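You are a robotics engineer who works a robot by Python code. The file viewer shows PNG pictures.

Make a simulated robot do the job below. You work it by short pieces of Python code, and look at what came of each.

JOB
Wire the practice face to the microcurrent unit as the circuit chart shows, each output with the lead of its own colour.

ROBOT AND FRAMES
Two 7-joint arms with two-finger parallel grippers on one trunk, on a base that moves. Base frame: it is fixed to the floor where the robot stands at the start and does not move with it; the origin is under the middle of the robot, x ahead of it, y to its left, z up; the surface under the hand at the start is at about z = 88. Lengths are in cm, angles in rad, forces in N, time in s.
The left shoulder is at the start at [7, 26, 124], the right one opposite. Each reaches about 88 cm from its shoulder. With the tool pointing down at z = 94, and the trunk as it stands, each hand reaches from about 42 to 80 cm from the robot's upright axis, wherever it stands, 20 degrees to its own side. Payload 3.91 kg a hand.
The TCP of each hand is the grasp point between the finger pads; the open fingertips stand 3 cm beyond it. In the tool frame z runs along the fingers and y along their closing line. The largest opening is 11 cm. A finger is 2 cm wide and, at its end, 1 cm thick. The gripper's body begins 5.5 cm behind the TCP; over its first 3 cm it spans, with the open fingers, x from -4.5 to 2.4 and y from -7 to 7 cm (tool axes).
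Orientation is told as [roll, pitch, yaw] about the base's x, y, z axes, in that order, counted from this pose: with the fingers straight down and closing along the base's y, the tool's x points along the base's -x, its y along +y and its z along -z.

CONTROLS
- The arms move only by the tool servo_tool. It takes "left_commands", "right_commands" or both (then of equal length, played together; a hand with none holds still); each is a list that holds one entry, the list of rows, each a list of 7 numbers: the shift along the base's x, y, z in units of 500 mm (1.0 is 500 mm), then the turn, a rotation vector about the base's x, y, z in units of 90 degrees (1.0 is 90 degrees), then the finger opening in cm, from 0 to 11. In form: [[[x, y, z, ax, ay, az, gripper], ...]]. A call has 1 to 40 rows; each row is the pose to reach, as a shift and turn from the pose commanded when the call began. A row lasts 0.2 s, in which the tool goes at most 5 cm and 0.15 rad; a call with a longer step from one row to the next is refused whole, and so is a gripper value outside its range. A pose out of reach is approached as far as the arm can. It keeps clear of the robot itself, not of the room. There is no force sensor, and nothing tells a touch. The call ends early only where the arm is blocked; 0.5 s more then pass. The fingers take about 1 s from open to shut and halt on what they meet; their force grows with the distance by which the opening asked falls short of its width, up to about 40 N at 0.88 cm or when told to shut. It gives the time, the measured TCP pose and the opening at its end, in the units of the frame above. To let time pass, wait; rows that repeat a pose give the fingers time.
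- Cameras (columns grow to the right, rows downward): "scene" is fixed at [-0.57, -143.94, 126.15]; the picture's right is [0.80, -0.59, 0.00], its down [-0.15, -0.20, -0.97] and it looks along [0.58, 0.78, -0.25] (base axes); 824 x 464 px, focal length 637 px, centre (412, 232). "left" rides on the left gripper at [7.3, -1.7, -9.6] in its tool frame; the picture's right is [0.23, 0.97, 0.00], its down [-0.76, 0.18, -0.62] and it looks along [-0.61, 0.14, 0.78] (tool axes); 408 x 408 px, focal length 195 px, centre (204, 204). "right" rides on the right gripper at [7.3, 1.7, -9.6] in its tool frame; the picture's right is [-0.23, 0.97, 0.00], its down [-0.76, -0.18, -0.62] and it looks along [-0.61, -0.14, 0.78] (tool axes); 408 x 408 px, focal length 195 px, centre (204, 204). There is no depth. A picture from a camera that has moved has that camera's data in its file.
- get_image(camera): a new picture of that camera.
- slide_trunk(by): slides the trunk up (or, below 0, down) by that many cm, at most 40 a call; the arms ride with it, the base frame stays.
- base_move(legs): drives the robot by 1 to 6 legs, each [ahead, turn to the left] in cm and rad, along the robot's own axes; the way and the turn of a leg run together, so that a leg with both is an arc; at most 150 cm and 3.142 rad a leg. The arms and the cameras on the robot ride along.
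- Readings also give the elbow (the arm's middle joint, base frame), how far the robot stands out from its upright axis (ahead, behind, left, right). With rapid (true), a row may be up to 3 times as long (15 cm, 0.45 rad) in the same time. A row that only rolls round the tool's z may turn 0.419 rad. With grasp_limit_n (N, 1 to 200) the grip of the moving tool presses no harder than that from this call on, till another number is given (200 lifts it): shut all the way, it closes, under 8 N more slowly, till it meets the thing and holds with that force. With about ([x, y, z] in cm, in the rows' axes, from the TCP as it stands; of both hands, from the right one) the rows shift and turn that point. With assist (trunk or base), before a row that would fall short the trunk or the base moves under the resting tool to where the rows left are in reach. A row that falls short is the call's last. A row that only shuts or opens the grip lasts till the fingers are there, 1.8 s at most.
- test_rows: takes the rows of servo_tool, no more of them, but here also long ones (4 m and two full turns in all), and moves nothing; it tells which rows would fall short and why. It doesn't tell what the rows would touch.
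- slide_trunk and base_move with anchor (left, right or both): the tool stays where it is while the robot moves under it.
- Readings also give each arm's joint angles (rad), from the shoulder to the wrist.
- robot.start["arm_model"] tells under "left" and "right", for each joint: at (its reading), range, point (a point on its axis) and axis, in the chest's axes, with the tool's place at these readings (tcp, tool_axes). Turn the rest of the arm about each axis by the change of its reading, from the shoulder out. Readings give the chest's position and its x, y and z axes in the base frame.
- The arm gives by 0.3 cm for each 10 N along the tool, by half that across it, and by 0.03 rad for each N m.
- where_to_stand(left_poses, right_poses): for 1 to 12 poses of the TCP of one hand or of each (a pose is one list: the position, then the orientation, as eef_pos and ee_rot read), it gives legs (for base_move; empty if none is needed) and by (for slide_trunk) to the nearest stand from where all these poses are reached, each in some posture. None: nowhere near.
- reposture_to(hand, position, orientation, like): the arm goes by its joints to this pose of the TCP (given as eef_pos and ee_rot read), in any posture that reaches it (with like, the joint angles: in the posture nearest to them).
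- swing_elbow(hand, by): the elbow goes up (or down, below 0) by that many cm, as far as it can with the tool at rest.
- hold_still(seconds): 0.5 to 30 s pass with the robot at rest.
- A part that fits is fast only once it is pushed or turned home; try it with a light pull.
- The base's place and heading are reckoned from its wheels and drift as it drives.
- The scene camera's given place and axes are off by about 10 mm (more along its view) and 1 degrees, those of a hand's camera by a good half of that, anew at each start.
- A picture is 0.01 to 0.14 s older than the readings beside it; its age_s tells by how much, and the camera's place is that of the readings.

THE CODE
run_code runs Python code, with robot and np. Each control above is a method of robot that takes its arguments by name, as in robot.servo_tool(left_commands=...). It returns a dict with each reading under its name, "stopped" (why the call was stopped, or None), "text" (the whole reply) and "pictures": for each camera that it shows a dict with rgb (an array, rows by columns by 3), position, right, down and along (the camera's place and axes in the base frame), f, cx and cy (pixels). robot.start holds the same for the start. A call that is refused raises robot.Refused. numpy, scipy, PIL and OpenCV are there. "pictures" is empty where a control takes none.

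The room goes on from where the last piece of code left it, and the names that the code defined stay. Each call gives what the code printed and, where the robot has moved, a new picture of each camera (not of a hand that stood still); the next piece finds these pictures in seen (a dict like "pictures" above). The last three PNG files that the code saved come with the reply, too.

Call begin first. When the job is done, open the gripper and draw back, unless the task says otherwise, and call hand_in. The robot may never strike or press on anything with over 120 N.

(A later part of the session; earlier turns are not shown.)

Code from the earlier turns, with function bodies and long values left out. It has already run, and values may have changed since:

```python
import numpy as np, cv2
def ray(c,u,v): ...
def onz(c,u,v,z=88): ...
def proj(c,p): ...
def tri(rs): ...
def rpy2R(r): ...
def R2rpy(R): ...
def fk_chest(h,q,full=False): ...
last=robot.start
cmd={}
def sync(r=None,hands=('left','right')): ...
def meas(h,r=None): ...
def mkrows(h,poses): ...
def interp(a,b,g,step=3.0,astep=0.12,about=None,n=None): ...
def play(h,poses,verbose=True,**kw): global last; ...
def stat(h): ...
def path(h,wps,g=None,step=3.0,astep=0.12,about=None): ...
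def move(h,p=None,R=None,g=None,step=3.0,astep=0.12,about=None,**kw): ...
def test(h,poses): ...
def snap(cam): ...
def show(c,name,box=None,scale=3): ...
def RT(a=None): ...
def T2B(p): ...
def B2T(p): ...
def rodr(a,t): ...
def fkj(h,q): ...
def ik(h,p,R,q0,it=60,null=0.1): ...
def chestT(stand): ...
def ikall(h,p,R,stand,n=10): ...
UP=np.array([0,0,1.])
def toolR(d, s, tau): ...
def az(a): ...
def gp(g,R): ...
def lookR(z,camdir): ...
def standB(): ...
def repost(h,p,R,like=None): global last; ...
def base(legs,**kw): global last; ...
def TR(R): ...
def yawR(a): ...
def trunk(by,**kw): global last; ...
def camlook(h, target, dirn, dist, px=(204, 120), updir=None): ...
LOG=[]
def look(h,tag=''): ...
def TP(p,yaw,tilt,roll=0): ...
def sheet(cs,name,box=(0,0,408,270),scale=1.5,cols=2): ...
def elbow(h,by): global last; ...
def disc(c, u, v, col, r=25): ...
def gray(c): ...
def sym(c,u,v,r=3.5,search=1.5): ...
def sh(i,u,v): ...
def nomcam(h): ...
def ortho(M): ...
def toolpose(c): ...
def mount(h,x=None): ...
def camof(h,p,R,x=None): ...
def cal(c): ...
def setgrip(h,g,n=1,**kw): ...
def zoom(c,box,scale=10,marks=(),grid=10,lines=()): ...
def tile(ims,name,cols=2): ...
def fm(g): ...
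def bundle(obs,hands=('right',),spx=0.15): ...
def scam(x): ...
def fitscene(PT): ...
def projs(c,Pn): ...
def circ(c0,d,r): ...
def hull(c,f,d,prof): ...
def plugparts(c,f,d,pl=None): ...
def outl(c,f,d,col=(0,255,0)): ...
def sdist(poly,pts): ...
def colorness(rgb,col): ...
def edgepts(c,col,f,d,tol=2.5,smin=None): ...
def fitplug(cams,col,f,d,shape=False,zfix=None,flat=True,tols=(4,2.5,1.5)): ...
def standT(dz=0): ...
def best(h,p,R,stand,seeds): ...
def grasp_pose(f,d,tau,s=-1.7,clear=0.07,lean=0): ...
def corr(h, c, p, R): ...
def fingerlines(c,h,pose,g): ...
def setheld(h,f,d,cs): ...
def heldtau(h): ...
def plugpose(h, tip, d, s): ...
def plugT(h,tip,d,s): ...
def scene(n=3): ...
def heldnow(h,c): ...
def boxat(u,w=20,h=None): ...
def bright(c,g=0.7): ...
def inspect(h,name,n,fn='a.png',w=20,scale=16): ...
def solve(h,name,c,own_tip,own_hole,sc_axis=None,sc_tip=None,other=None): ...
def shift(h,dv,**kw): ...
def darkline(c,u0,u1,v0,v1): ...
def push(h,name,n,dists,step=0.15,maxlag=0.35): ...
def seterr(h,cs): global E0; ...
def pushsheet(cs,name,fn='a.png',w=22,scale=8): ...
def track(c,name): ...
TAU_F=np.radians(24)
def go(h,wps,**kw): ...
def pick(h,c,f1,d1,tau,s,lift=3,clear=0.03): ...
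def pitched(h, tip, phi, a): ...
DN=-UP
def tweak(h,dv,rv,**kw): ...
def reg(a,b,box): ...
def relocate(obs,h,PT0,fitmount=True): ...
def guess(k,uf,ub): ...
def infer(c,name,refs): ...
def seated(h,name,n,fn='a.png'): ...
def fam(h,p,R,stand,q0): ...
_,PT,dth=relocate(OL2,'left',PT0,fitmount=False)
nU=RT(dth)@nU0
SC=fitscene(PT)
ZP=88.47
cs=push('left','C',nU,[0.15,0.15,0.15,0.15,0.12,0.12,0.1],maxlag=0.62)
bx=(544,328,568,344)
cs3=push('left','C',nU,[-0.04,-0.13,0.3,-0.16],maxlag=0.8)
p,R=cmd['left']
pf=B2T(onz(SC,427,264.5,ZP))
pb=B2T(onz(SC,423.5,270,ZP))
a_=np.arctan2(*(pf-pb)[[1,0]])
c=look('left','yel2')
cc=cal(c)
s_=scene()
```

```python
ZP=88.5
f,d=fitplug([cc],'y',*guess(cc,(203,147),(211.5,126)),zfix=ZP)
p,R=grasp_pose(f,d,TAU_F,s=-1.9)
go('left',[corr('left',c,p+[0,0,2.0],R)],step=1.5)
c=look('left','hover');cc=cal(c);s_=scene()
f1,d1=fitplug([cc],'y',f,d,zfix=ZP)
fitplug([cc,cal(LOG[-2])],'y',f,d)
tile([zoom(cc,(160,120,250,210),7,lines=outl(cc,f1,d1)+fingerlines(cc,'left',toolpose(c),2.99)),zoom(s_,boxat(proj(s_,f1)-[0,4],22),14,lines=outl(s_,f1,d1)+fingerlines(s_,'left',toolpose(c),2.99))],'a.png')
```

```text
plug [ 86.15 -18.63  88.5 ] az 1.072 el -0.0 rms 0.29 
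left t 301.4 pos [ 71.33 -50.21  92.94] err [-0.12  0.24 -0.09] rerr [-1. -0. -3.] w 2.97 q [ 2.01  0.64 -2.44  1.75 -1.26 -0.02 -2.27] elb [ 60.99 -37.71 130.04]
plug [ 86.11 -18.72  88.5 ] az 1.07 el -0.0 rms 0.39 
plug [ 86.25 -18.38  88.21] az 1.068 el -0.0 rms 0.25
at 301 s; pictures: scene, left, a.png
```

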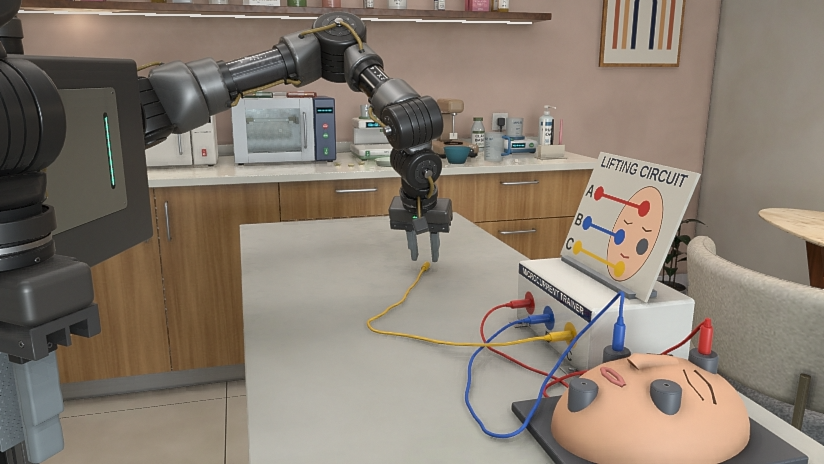

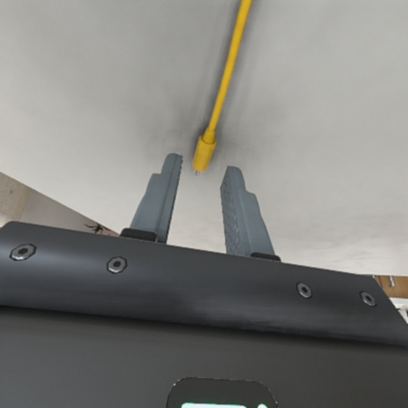

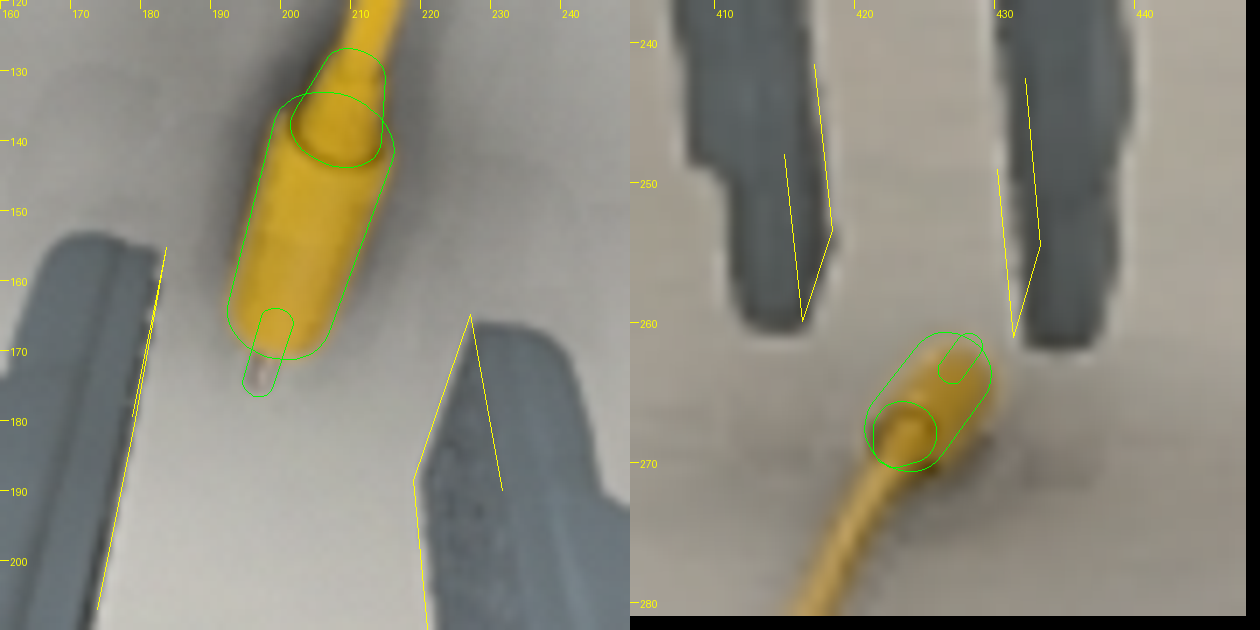

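```python
cd,sd_=pick('left',c,f1,d1,TAU_F,-1.9,clear=0.0)
if last['left_gripper_width']>0.9:
    go('left',[pitched('left',[78,-27,96],0.1,-1.7),pitched('left',[66,-40,100],0.3,-1.0),pitched('left',[62,-56,102],0.7,-0.7),pitched('left',[68,-74,103],1.2,-0.7)],step=2.0,astep=0.1)
```

```text
left t 303.0 pos [ 71.45 -50.44  91.21] err [0.01 0.16 0.07] rerr [ 1. -1.  3.] w 2.97 q [ 1.97  0.63 -2.44  1.73 -1.24 -0.04 -2.26] elb [ 61.3  -38.46 128.94]
left t 305.0 pos [ 71.42 -50.58  91.18] err [-0.02  0.02  0.04] rerr [2. 1. 4.] w 1.01 q [ 1.97  0.63 -2.44  1.73 -1.24 -0.04 -2.26] elb [ 61.06 -38.54 128.54]
left t 306.5 pos [ 71.46 -50.49  94.3 ] err [0.02 0.11 0.16] rerr [ 1. -1.  3.] w 1.01 q [ 2.03  0.64 -2.42  1.75 -1.29 -0.   -2.27] elb [ 60.65 -37.45 130.67]
held [-1.42  0.05  3.58] [-0.91 -0.    0.41]
left t 313.5 pos [ 35.76 -92.54 108.09] err [-0.31  0.2   0.24] rerr [ 1. -4.  5.] w 1.01 q [ 2.1  -0.17 -1.89  1.72 -1.1  -0.32  0.02] elb [ 42.44 -61.75 136.89]
at 314 s; pictures: scene, left, a.png
```

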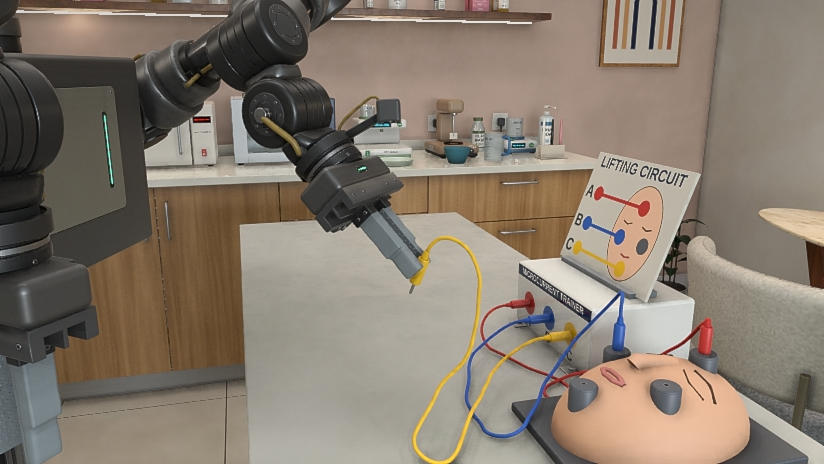

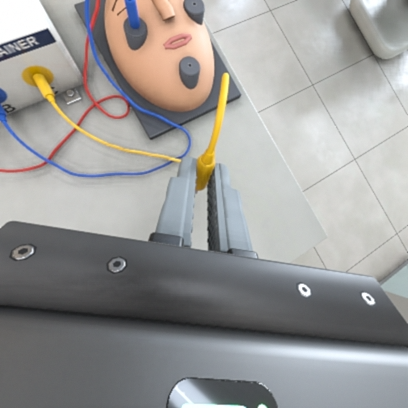

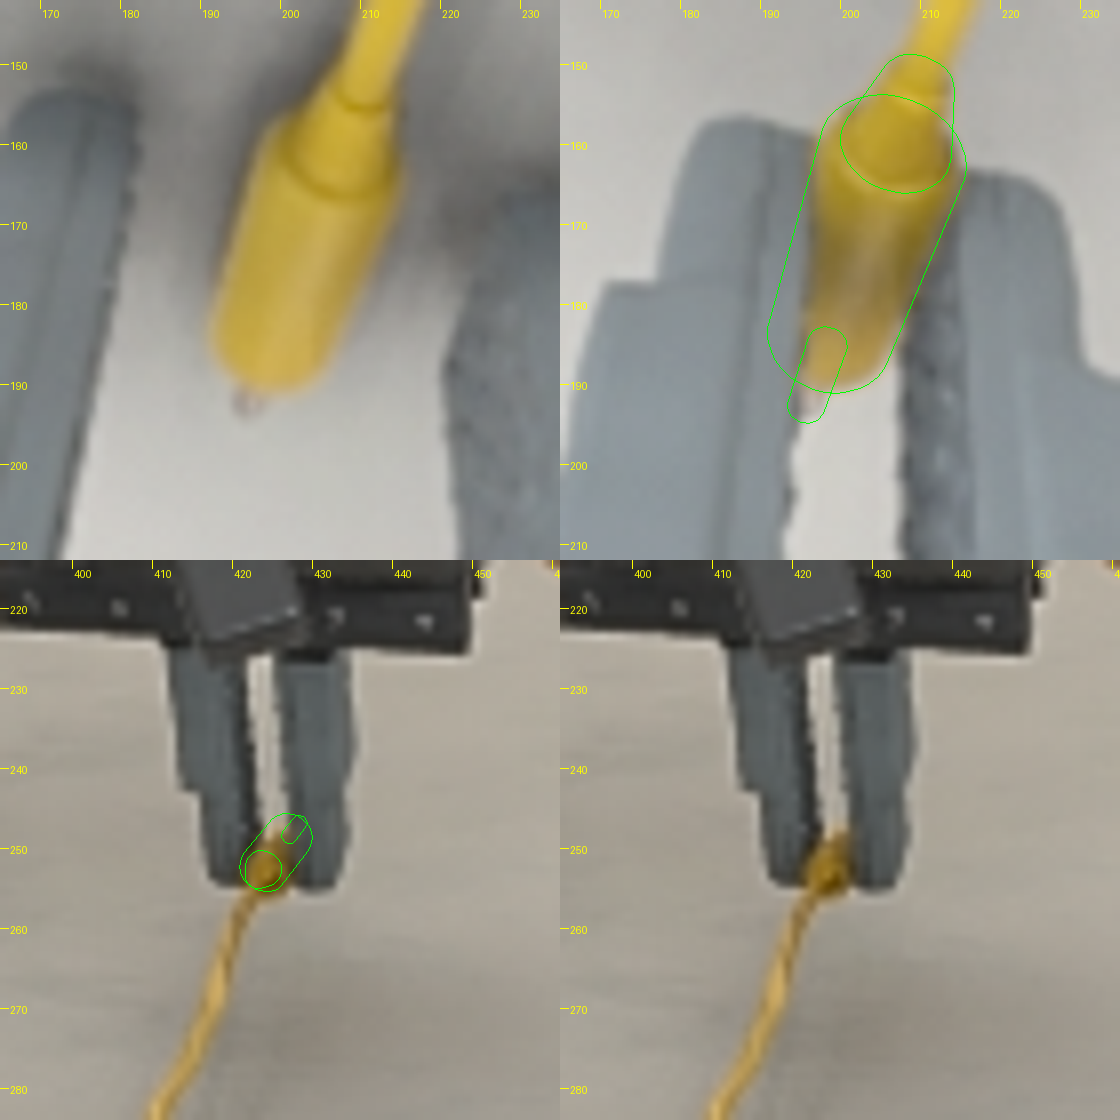

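```python
ch=B2T(PT['chin']);HA=-0.6
go('left',[pitched('left',[74,-81,103],np.pi/2,-0.7),pitched('left',[80,-83,102],np.pi/2,HA),pitched('left',ch+[0,0,4],np.pi/2,HA)],step=1.5,astep=0.1)
```

```text
left t 317.0 pos [  46.28 -105.2   103.4 ] err [0.1  0.22 0.12] rerr [-2. -3.  0.] w 1.01 q [ 1.77 -0.23 -2.04  1.17 -0.73 -0.71 -0.45] elb [ 43.34 -65.93 125.03]
at 317 s; pictures: scene, left
```

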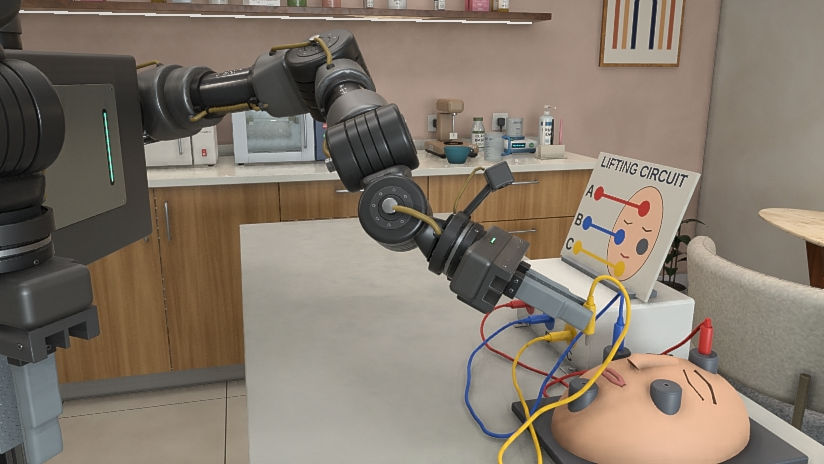

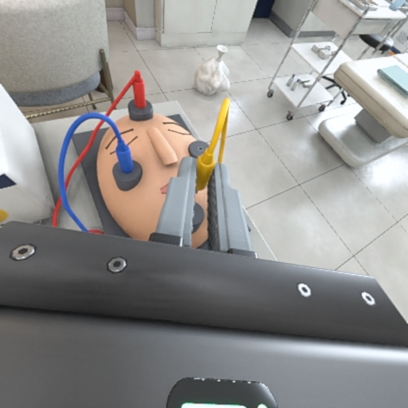

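```python
go('left',[pitched('left',ch+[0,0,0.7],np.pi/2,HA)],step=0.6)
c,s_=inspect('left','chin',DN)
```

```text
left t 318.8 pos [  46.22 -105.33  100.02] err [0.04 0.09 0.04] rerr [-2. -4.  2.] w 1.01 q [ 1.67 -0.23 -2.03  1.13 -0.66 -0.78 -0.54] elb [ 43.88 -65.96 122.1 ]
tip-hole (table) [0.05 0.06 0.66] dir [ 0.01 -0.   -1.  ]
pred own tip [195.41 193.75] hole [195.01 197.73] scene tip [584.37 377.24] hole [583.78 383.61]
at 319 s; pictures: scene, left, a.png
```

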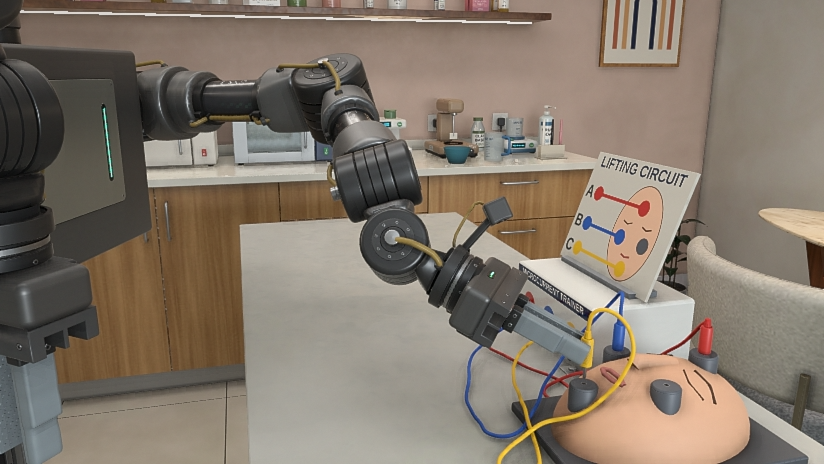

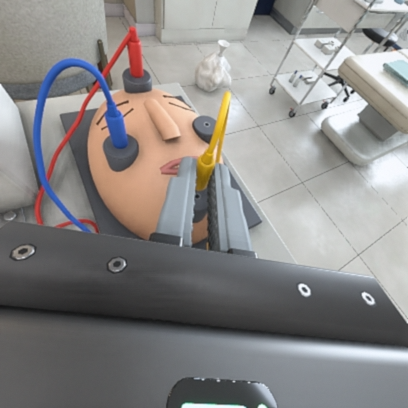

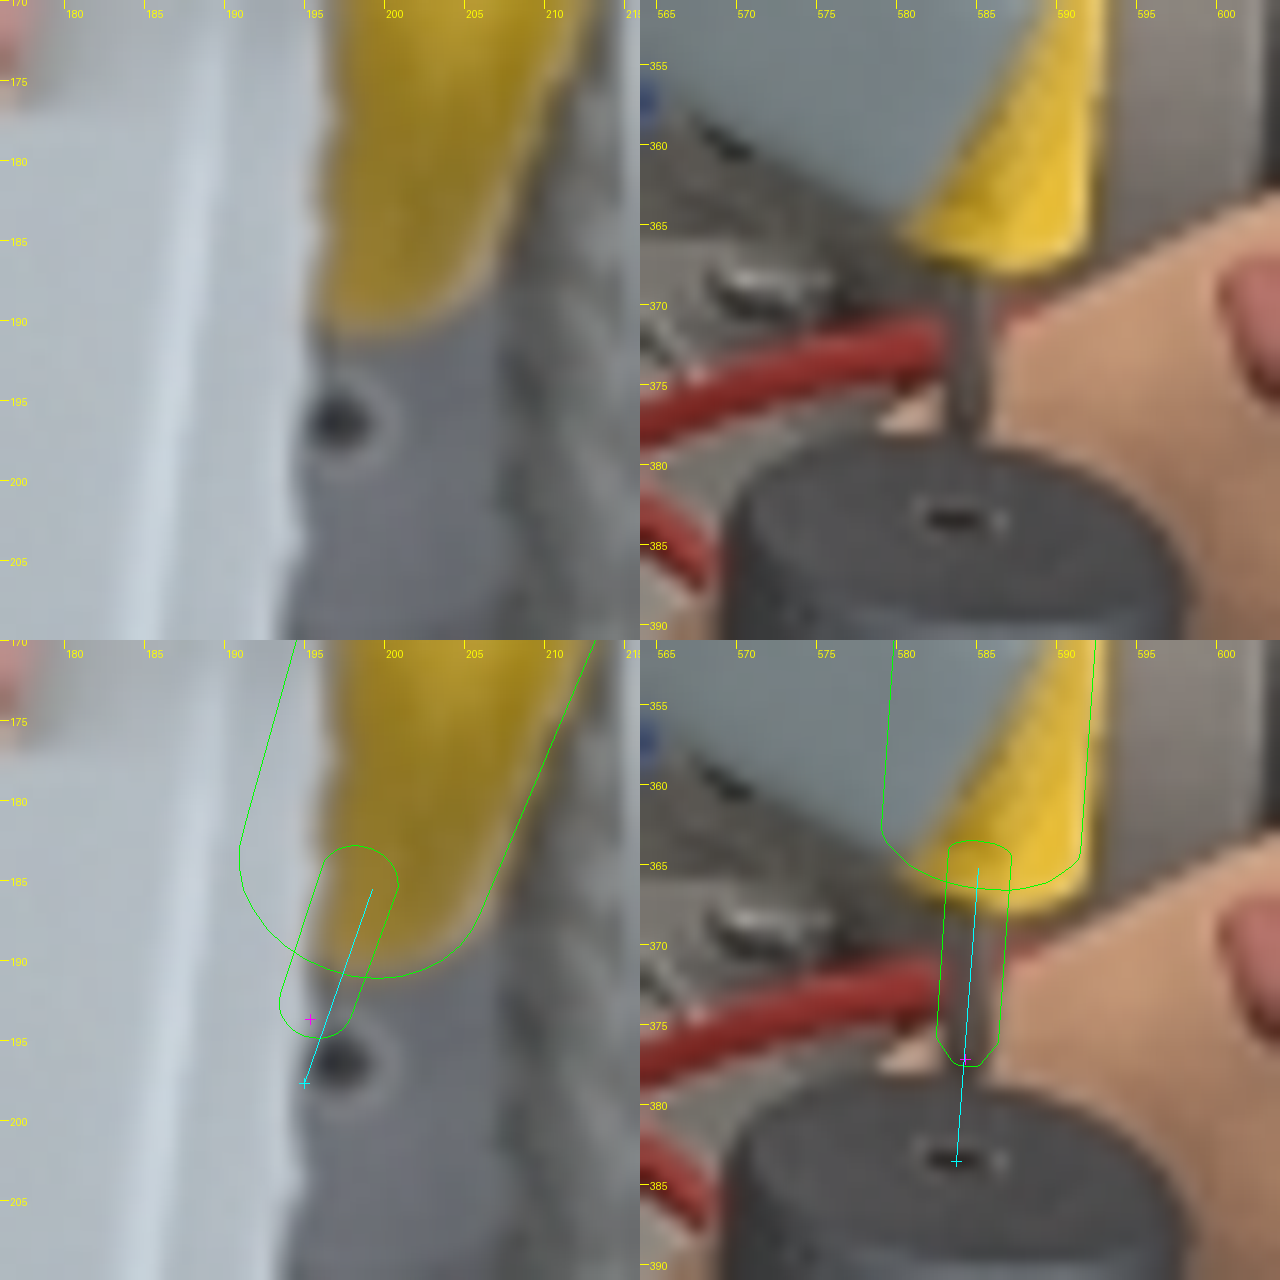

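```python
off=solve('left','chin',c,(195.5,193.6),(197.2,196.4),sc_axis=(584.65,373),sc_tip=(584.3,378.6))
shift('left',-off+0.25*UP,step=0.2)
c,s_=inspect('left','chin',DN)
```

```text
solved tip-hole (table) [0.12 0.18 0.45] adj [ 0.07  0.12 -0.21]
left t 319.5 pos [  45.99 -105.53   99.73] err [-0.02  0.01 -0.05] rerr [-2. -3.  0.] w 1.01 q [ 1.66 -0.23 -2.03  1.13 -0.65 -0.78 -0.55] elb [ 43.53 -66.16 121.87]
tip-hole (table) [-0.18 -0.24  0.48] dir [ 0.01 -0.   -1.  ]
pred own tip [195.41 193.75] hole [191.02 195.64] scene tip [583.7  380.61] hole [583.78 383.61]
at 320 s; pictures: scene, a.png
```

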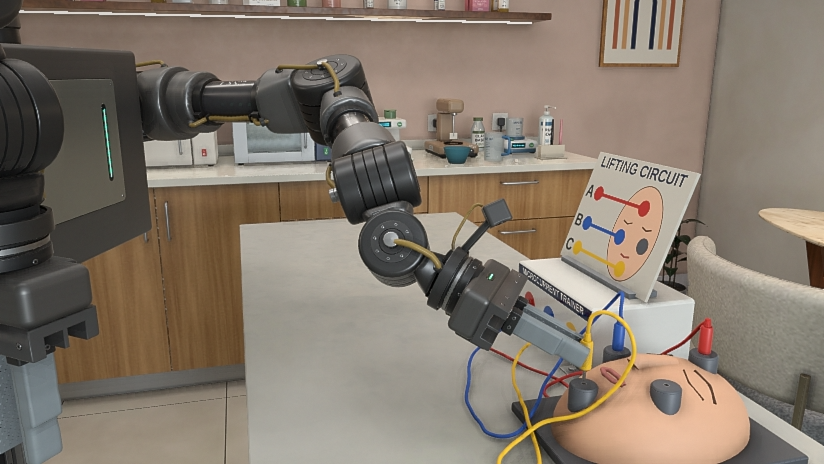

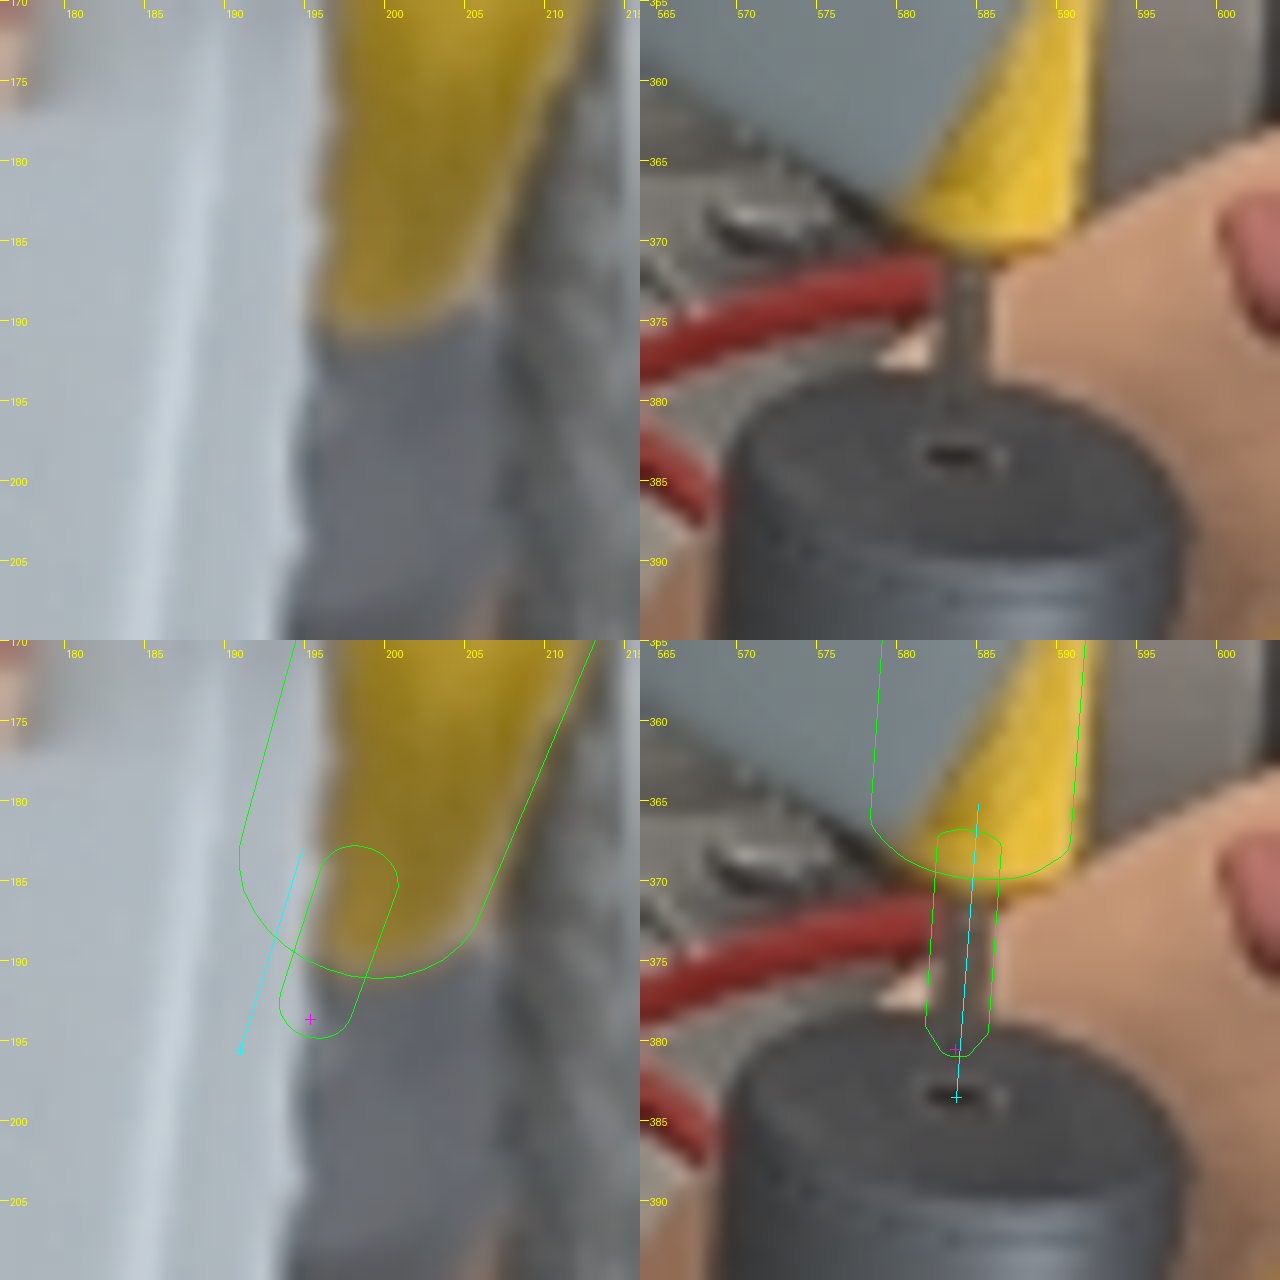

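```python
ds=[]
for k in LOG[-2:]:
    u0=proj(cal(k),PT['cR']);u,f=sym(k,*u0,r=2.8,search=2.5);print(u0,u,round(f,2));ds.append(u-u0)
uh=proj(cal(LOG[-1]),PT['chin'])+(np.array([197.2,196.4])-proj(cal(LOG[-2]),PT['chin']))+(ds[1]-ds[0])*1.25
print(uh)
tile([zoom(bright(k,1.0),(185,110,230,155),14) for k in LOG[-2:]]+[zoom(bright(k,1.0),(180,180,225,225),14,[uh] if k is LOG[-1] else []) for k in LOG[-2:]],'a.png')
```

```text
[204.98 125.76] [206.97 124.54] 0.01
[201.56 123.12] [204.13 122.23] 0.05
[193.92 194.72]
at 320 s; pictures: a.png
```

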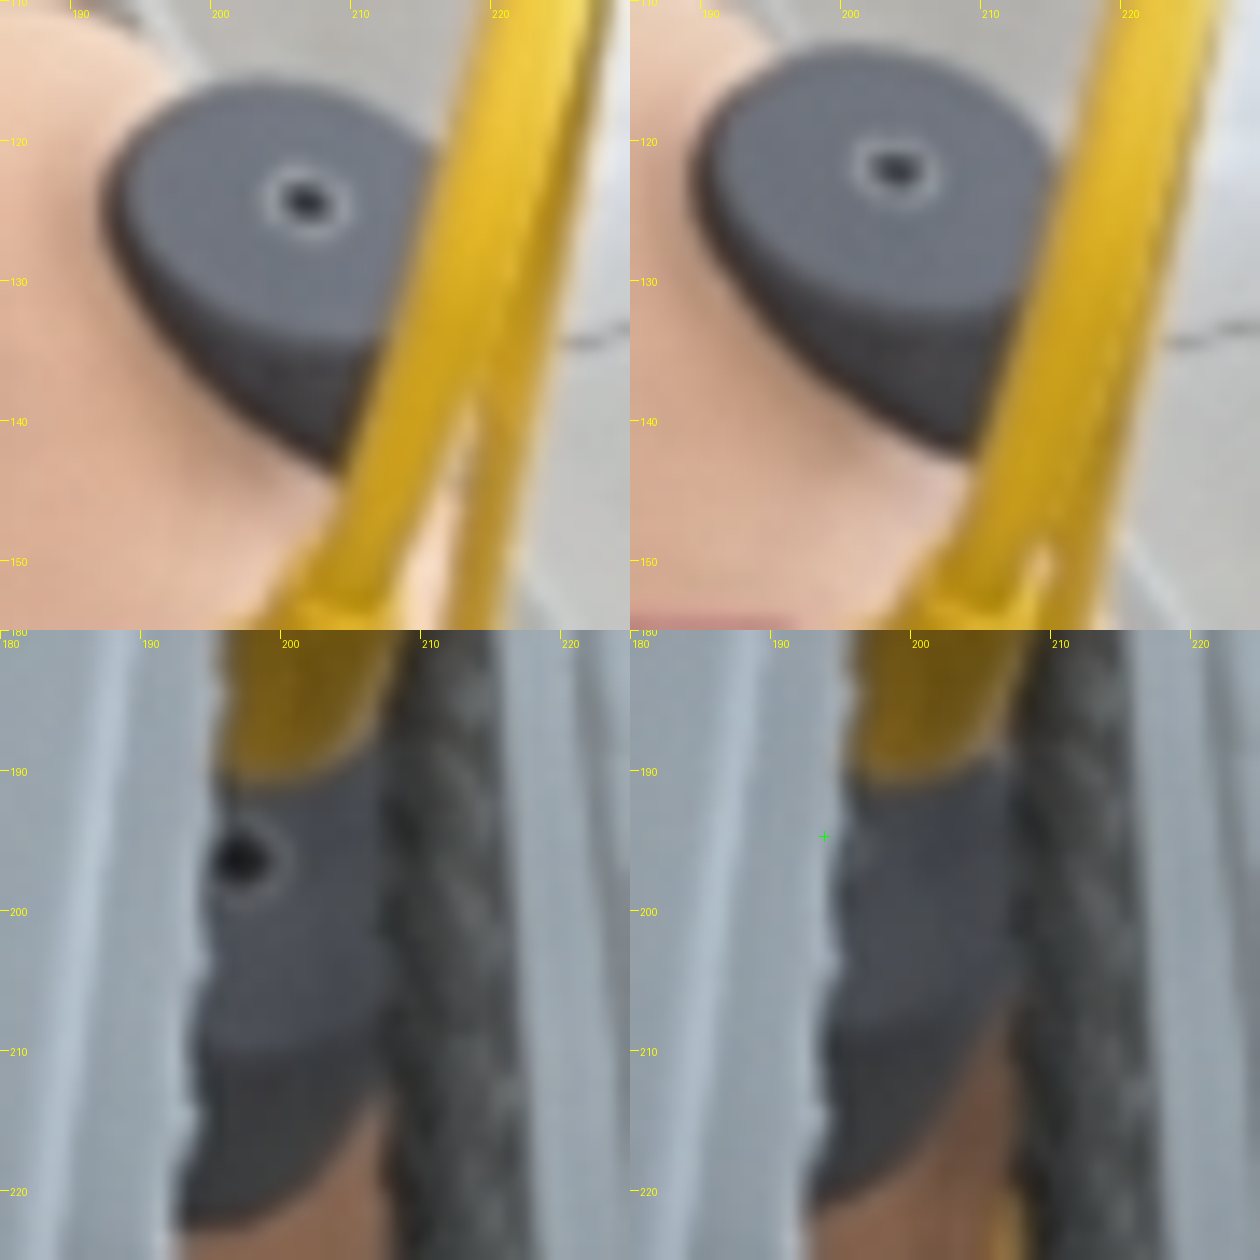

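```python
off=solve('left','chin',c,(195.5,193.6),uh,sc_axis=(584.2,375),sc_tip=(583.9,381.3))
lat=off-DN*(off@DN)
shift('left',-lat,step=0.2)
c,s_=inspect('left','chin',DN)
u0=proj(cal(c),PT['cR']);u,f=sym(c,*u0,r=2.8,search=3);
uh=proj(cal(c),PT['chin'])+(np.array([197.2,196.4])-proj(cal(LOG[-3]),PT['chin']))+(u-u0-ds[0])*1.25;print(uh)
```

```text
solved tip-hole (table) [-0.07 -0.08  0.3 ] adj [ 0.11  0.16 -0.17]
left t 320.2 pos [  46.14 -105.31   99.81] err [0.04 0.19 0.03] rerr [-2. -3.  0.] w 1.01 q [ 1.66 -0.23 -2.03  1.13 -0.65 -0.78 -0.54] elb [ 43.67 -65.91 121.83]
tip-hole (table) [-0.04  0.02  0.5 ] dir [ 0. -0. -1.]
pred own tip [195.41 193.75] hole [194.45 196.11] scene tip [583.62 378.97] hole [583.78 383.61]
[195.68 195.32]
at 320 s; pictures: scene, a.png
```

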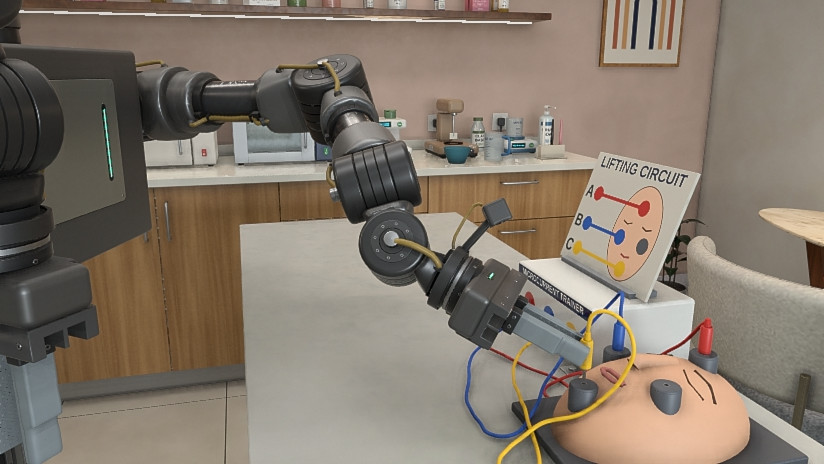

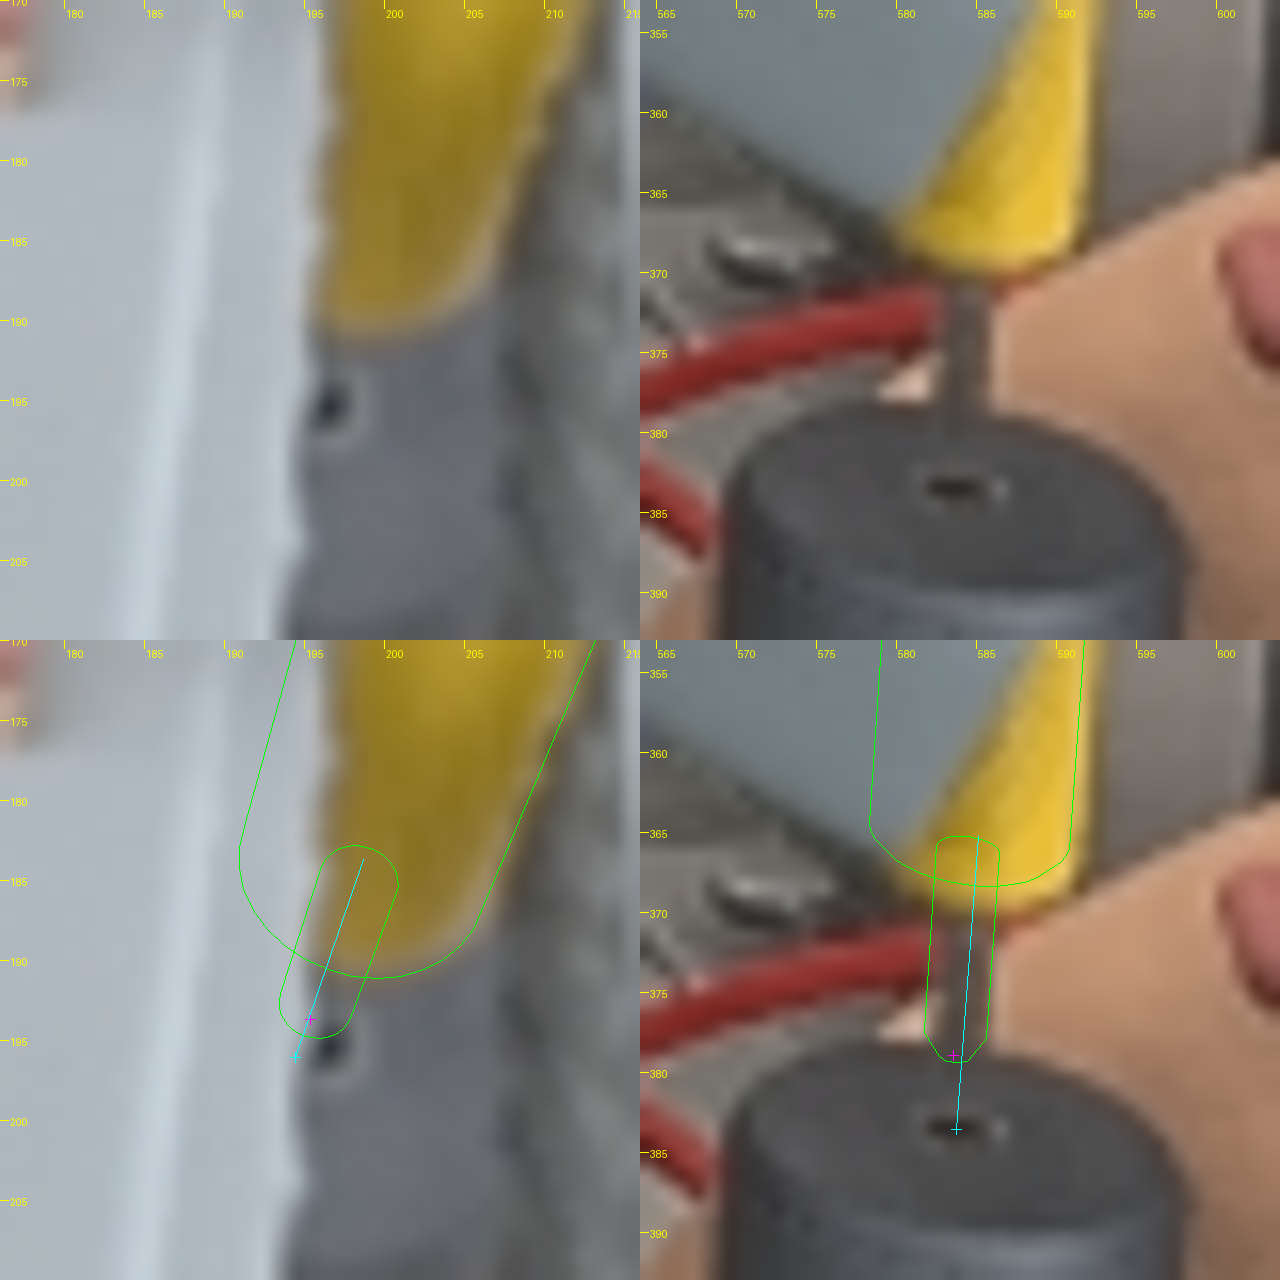

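```python
off=solve('left','chin',c,(195.5,193.6),(195.75,195.3),sc_axis=(584.3,375))
lat=off-DN*(off@DN)
shift('left',-lat*0.7,verbose=False)
seterr('left',LOG[-3:])
cs=push('left','chin',DN,[0.4,0.3,0.3,0.25,0.2],maxlag=0.3)
pushsheet(cs,'chin')
```

```text
solved tip-hole (table) [0.02 0.07 0.34] adj [ 0.07  0.04 -0.16]
cmd +0.40 depth -0.13 lag 0.05 lat [0.07 0.09 0.  ] rot [-1.  0.  1.] w 1.01
cmd +0.30 depth -0.01 lag 0.23 lat [ 0.05 -0.01  0.  ] rot [-1.  1.  2.] w 1.01
cmd +0.30 depth 0.26 lag 0.25 lat [ 0.02 -0.02  0.  ] rot [-3. -3.  3.] w 1.01
cmd +0.25 depth 0.59 lag 0.17 lat [0.03 0.04 0.  ] rot [-2. -2.  4.] w 1.01
cmd +0.20 depth 0.61 lag 0.33 lat [0.   0.07 0.  ] rot [-5. -8.  4.] w 1.01
halt
at 324 s; pictures: scene, left, a.png
```

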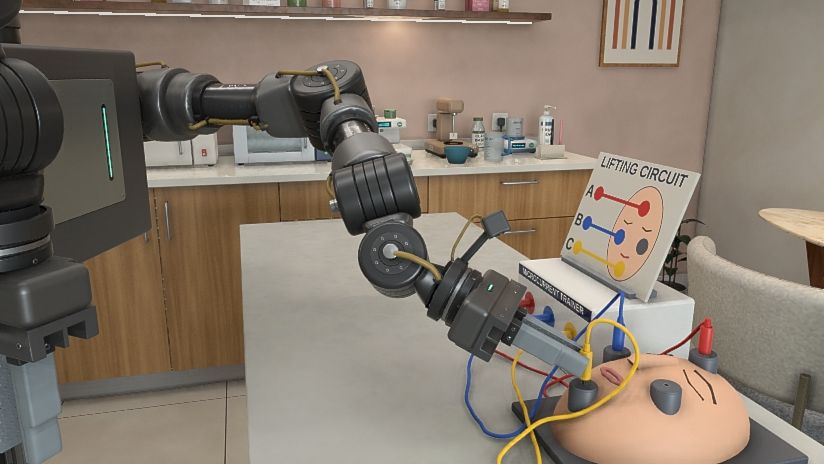

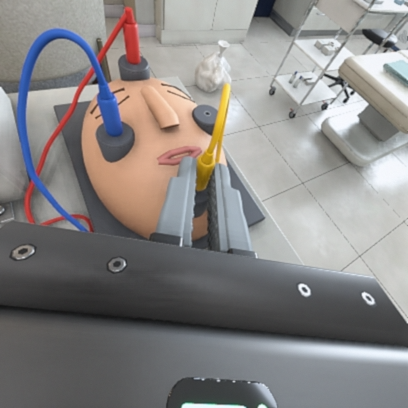

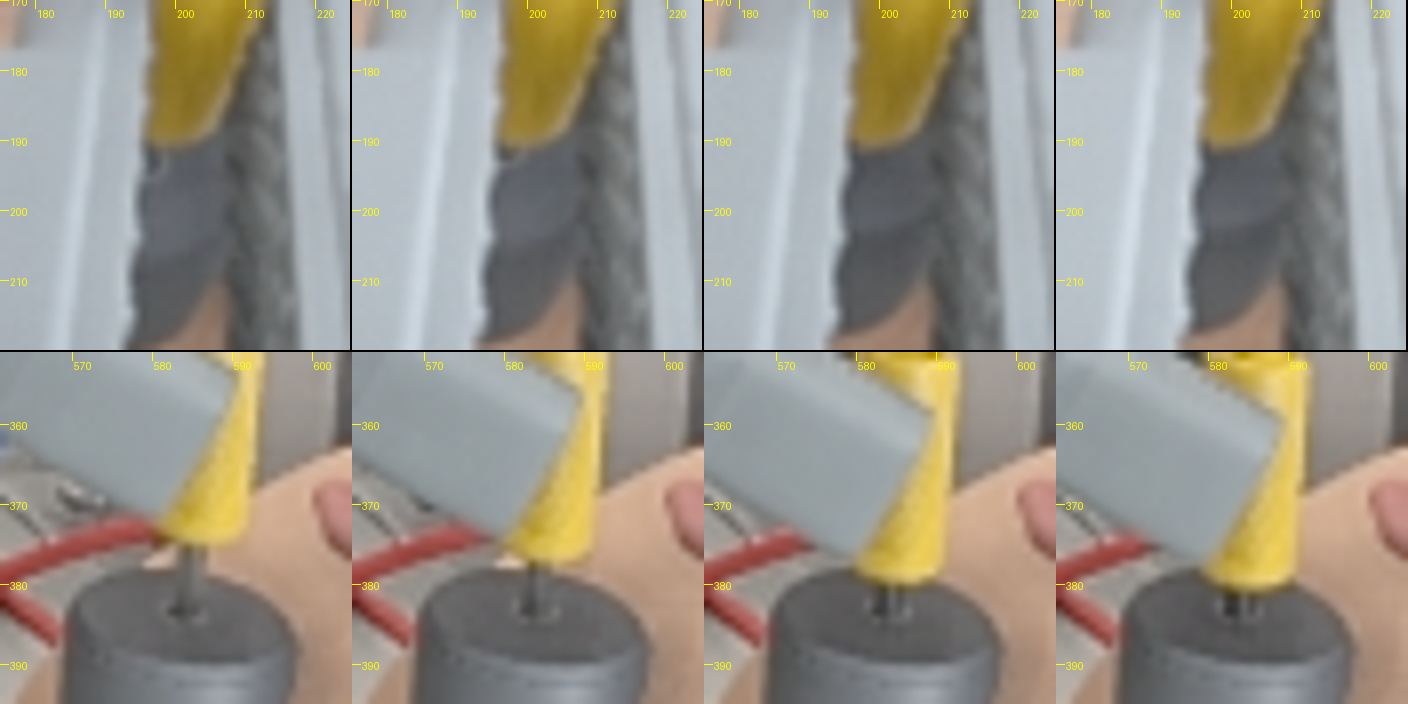

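```python
H=T2B(az(HA));Hy=np.cross(UP,H)
tweak('left',H*0.07,Hy*0.009)
cs=push('left','chin',DN,[0.18,0.15,0.15,0.15,0.12,0.12,0.1],maxlag=0.66)
bx=(574,346,594,374)
for k in cs: print(reg(cs[1][1],k[1],bx))
pushsheet(cs,'chin')
```

```text
cmd +0.18 depth 0.69 lag 0.43 lat [-0.02  0.13  0.  ] rot [-12.  -6.   4.] w 1.01
cmd +0.15 depth 0.81 lag 0.45 lat [-0.1   0.11  0.  ] rot [-13.  -6.   5.] w 1.01
cmd +0.15 depth 0.83 lag 0.59 lat [-0.07  0.16  0.  ] rot [-10.  -4.  -0.] w 1.01
cmd +0.15 depth 1.07 lag 0.50 lat [-0.14  0.1   0.  ] rot [-7. -7. -1.] w 1.01
cmd +0.12 depth 1.20 lag 0.50 lat [-0.01  0.07  0.  ] rot [-8. -6.  1.] w 1.01
cmd +0.12 depth 1.25 lag 0.56 lat [-0.06  0.15  0.  ] rot [-8. -8.  1.] w 1.01
cmd +0.10 depth 1.24 lag 0.66 lat [-0.07  0.16  0.  ] rot [-9. -9.  1.] w 1.01
halt
[ 0.15 -0.47]
[0. 0.]
[-0.03  0.54]
[-0.17  3.23]
[-0.18  3.75]
[-0.29  4.58]
[-0.34  4.58]
at 329 s; pictures: scene, left, a.png
```

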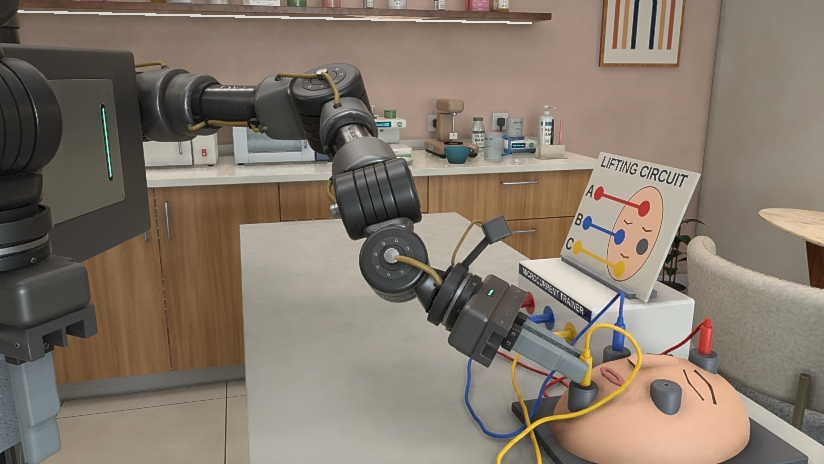

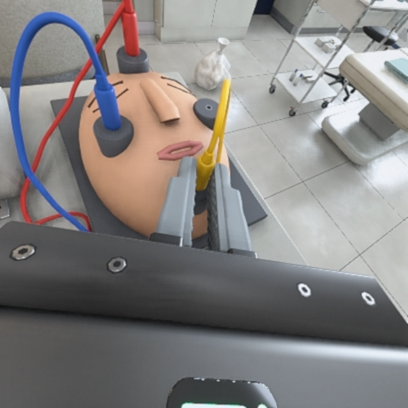

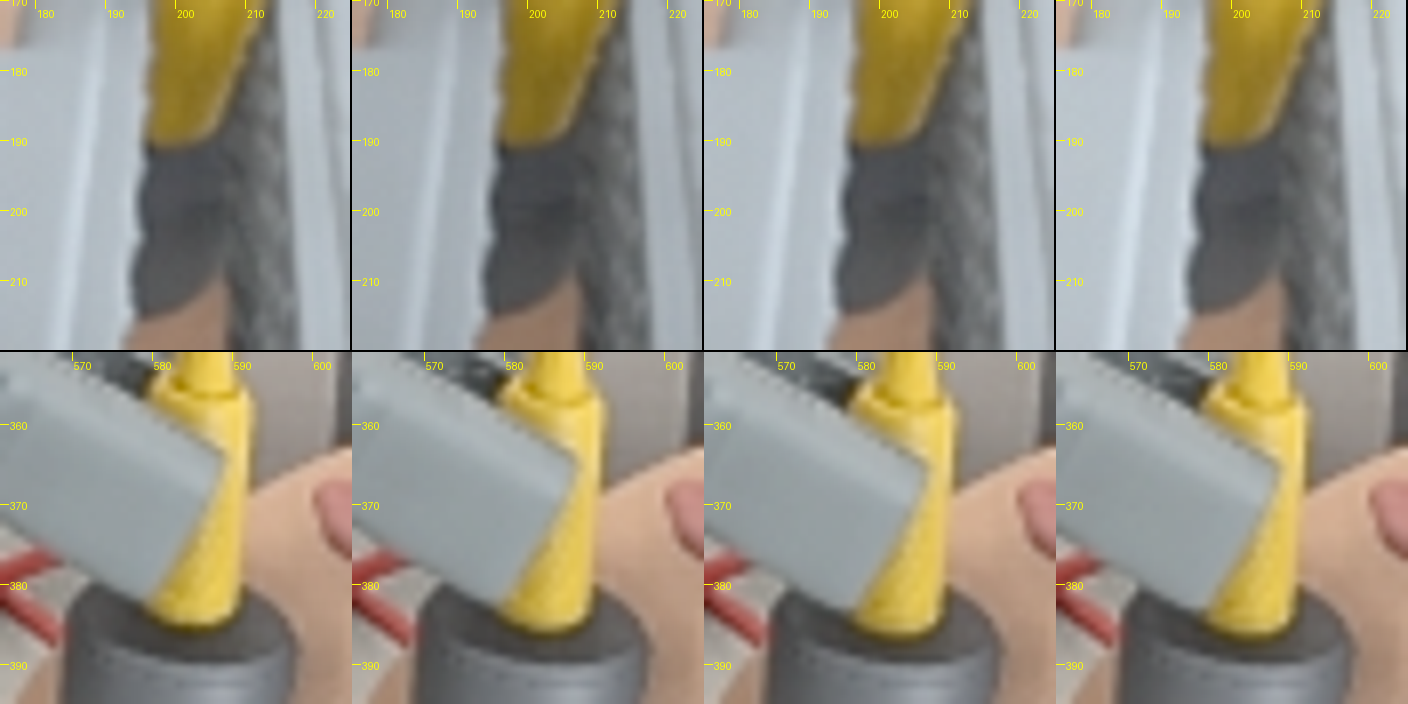

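```python
cs3=push('left','chin',DN,[0.08],maxlag=0.85)
for k in cs3: print(reg(cs[1][1],k[1],bx))
tweak('left',-H*0.07+UP*0.36,-Hy*0.005)
tweak('left',UP*0.3,-Hy*0.004)
cs3=push('left','chin',DN,[-0.05,-0.14,0.3,-0.15],maxlag=0.8)
for k in cs3: print(reg(cs[1][1],k[1],bx))
setgrip('left',1.6,verbose=False);setgrip('left',2.4)
p,R=cmd['left']
go('left',[(p-R[:,2]*3,R)],step=0.6)
seated('left','chin',DN)
```

```text
cmd +0.08 depth 1.26 lag 0.71 lat [-0.12  0.11  0.  ] rot [-10. -13.   2.] w 1.01
[-0.42  4.62]
cmd +-0.05 depth 1.21 lag 0.09 lat [-0.01  0.11  0.  ] rot [-2. -0.  1.] w 1.01
cmd +-0.14 depth 1.27 lag -0.09 lat [0.04 0.07 0.  ] rot [ 2.  4. -0.] w 1.01
cmd +0.30 depth 1.26 lag 0.22 lat [0.02 0.03 0.  ] rot [-0.  2.  4.] w 1.01
cmd +-0.15 depth 1.27 lag 0.04 lat [-0.01  0.07  0.  ] rot [-2. -2.  3.] w 1.01
[-0.33  4.6 ]
[-0.11  4.58]
[-0.18  4.56]
[-0.38  4.57]
left t 333.4 pos [  45.88 -105.36   98.22] err [-0.19  0.17  0.24] rerr [2. 3. 4.] w 2.41 q [ 1.63 -0.24 -2.05  1.11 -0.63 -0.78 -0.56] elb [ 43.51 -66.02 121.04]
left t 334.9 pos [  44.4  -103.17   99.32] err [-0.12  0.1   0.11] rerr [2. 3. 4.] w 2.41 q [ 1.66 -0.19 -1.98  1.26 -0.73 -0.87 -0.48] elb [ 44.91 -65.23 121.98]
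at 335 s; pictures: scene, left, a.png
```

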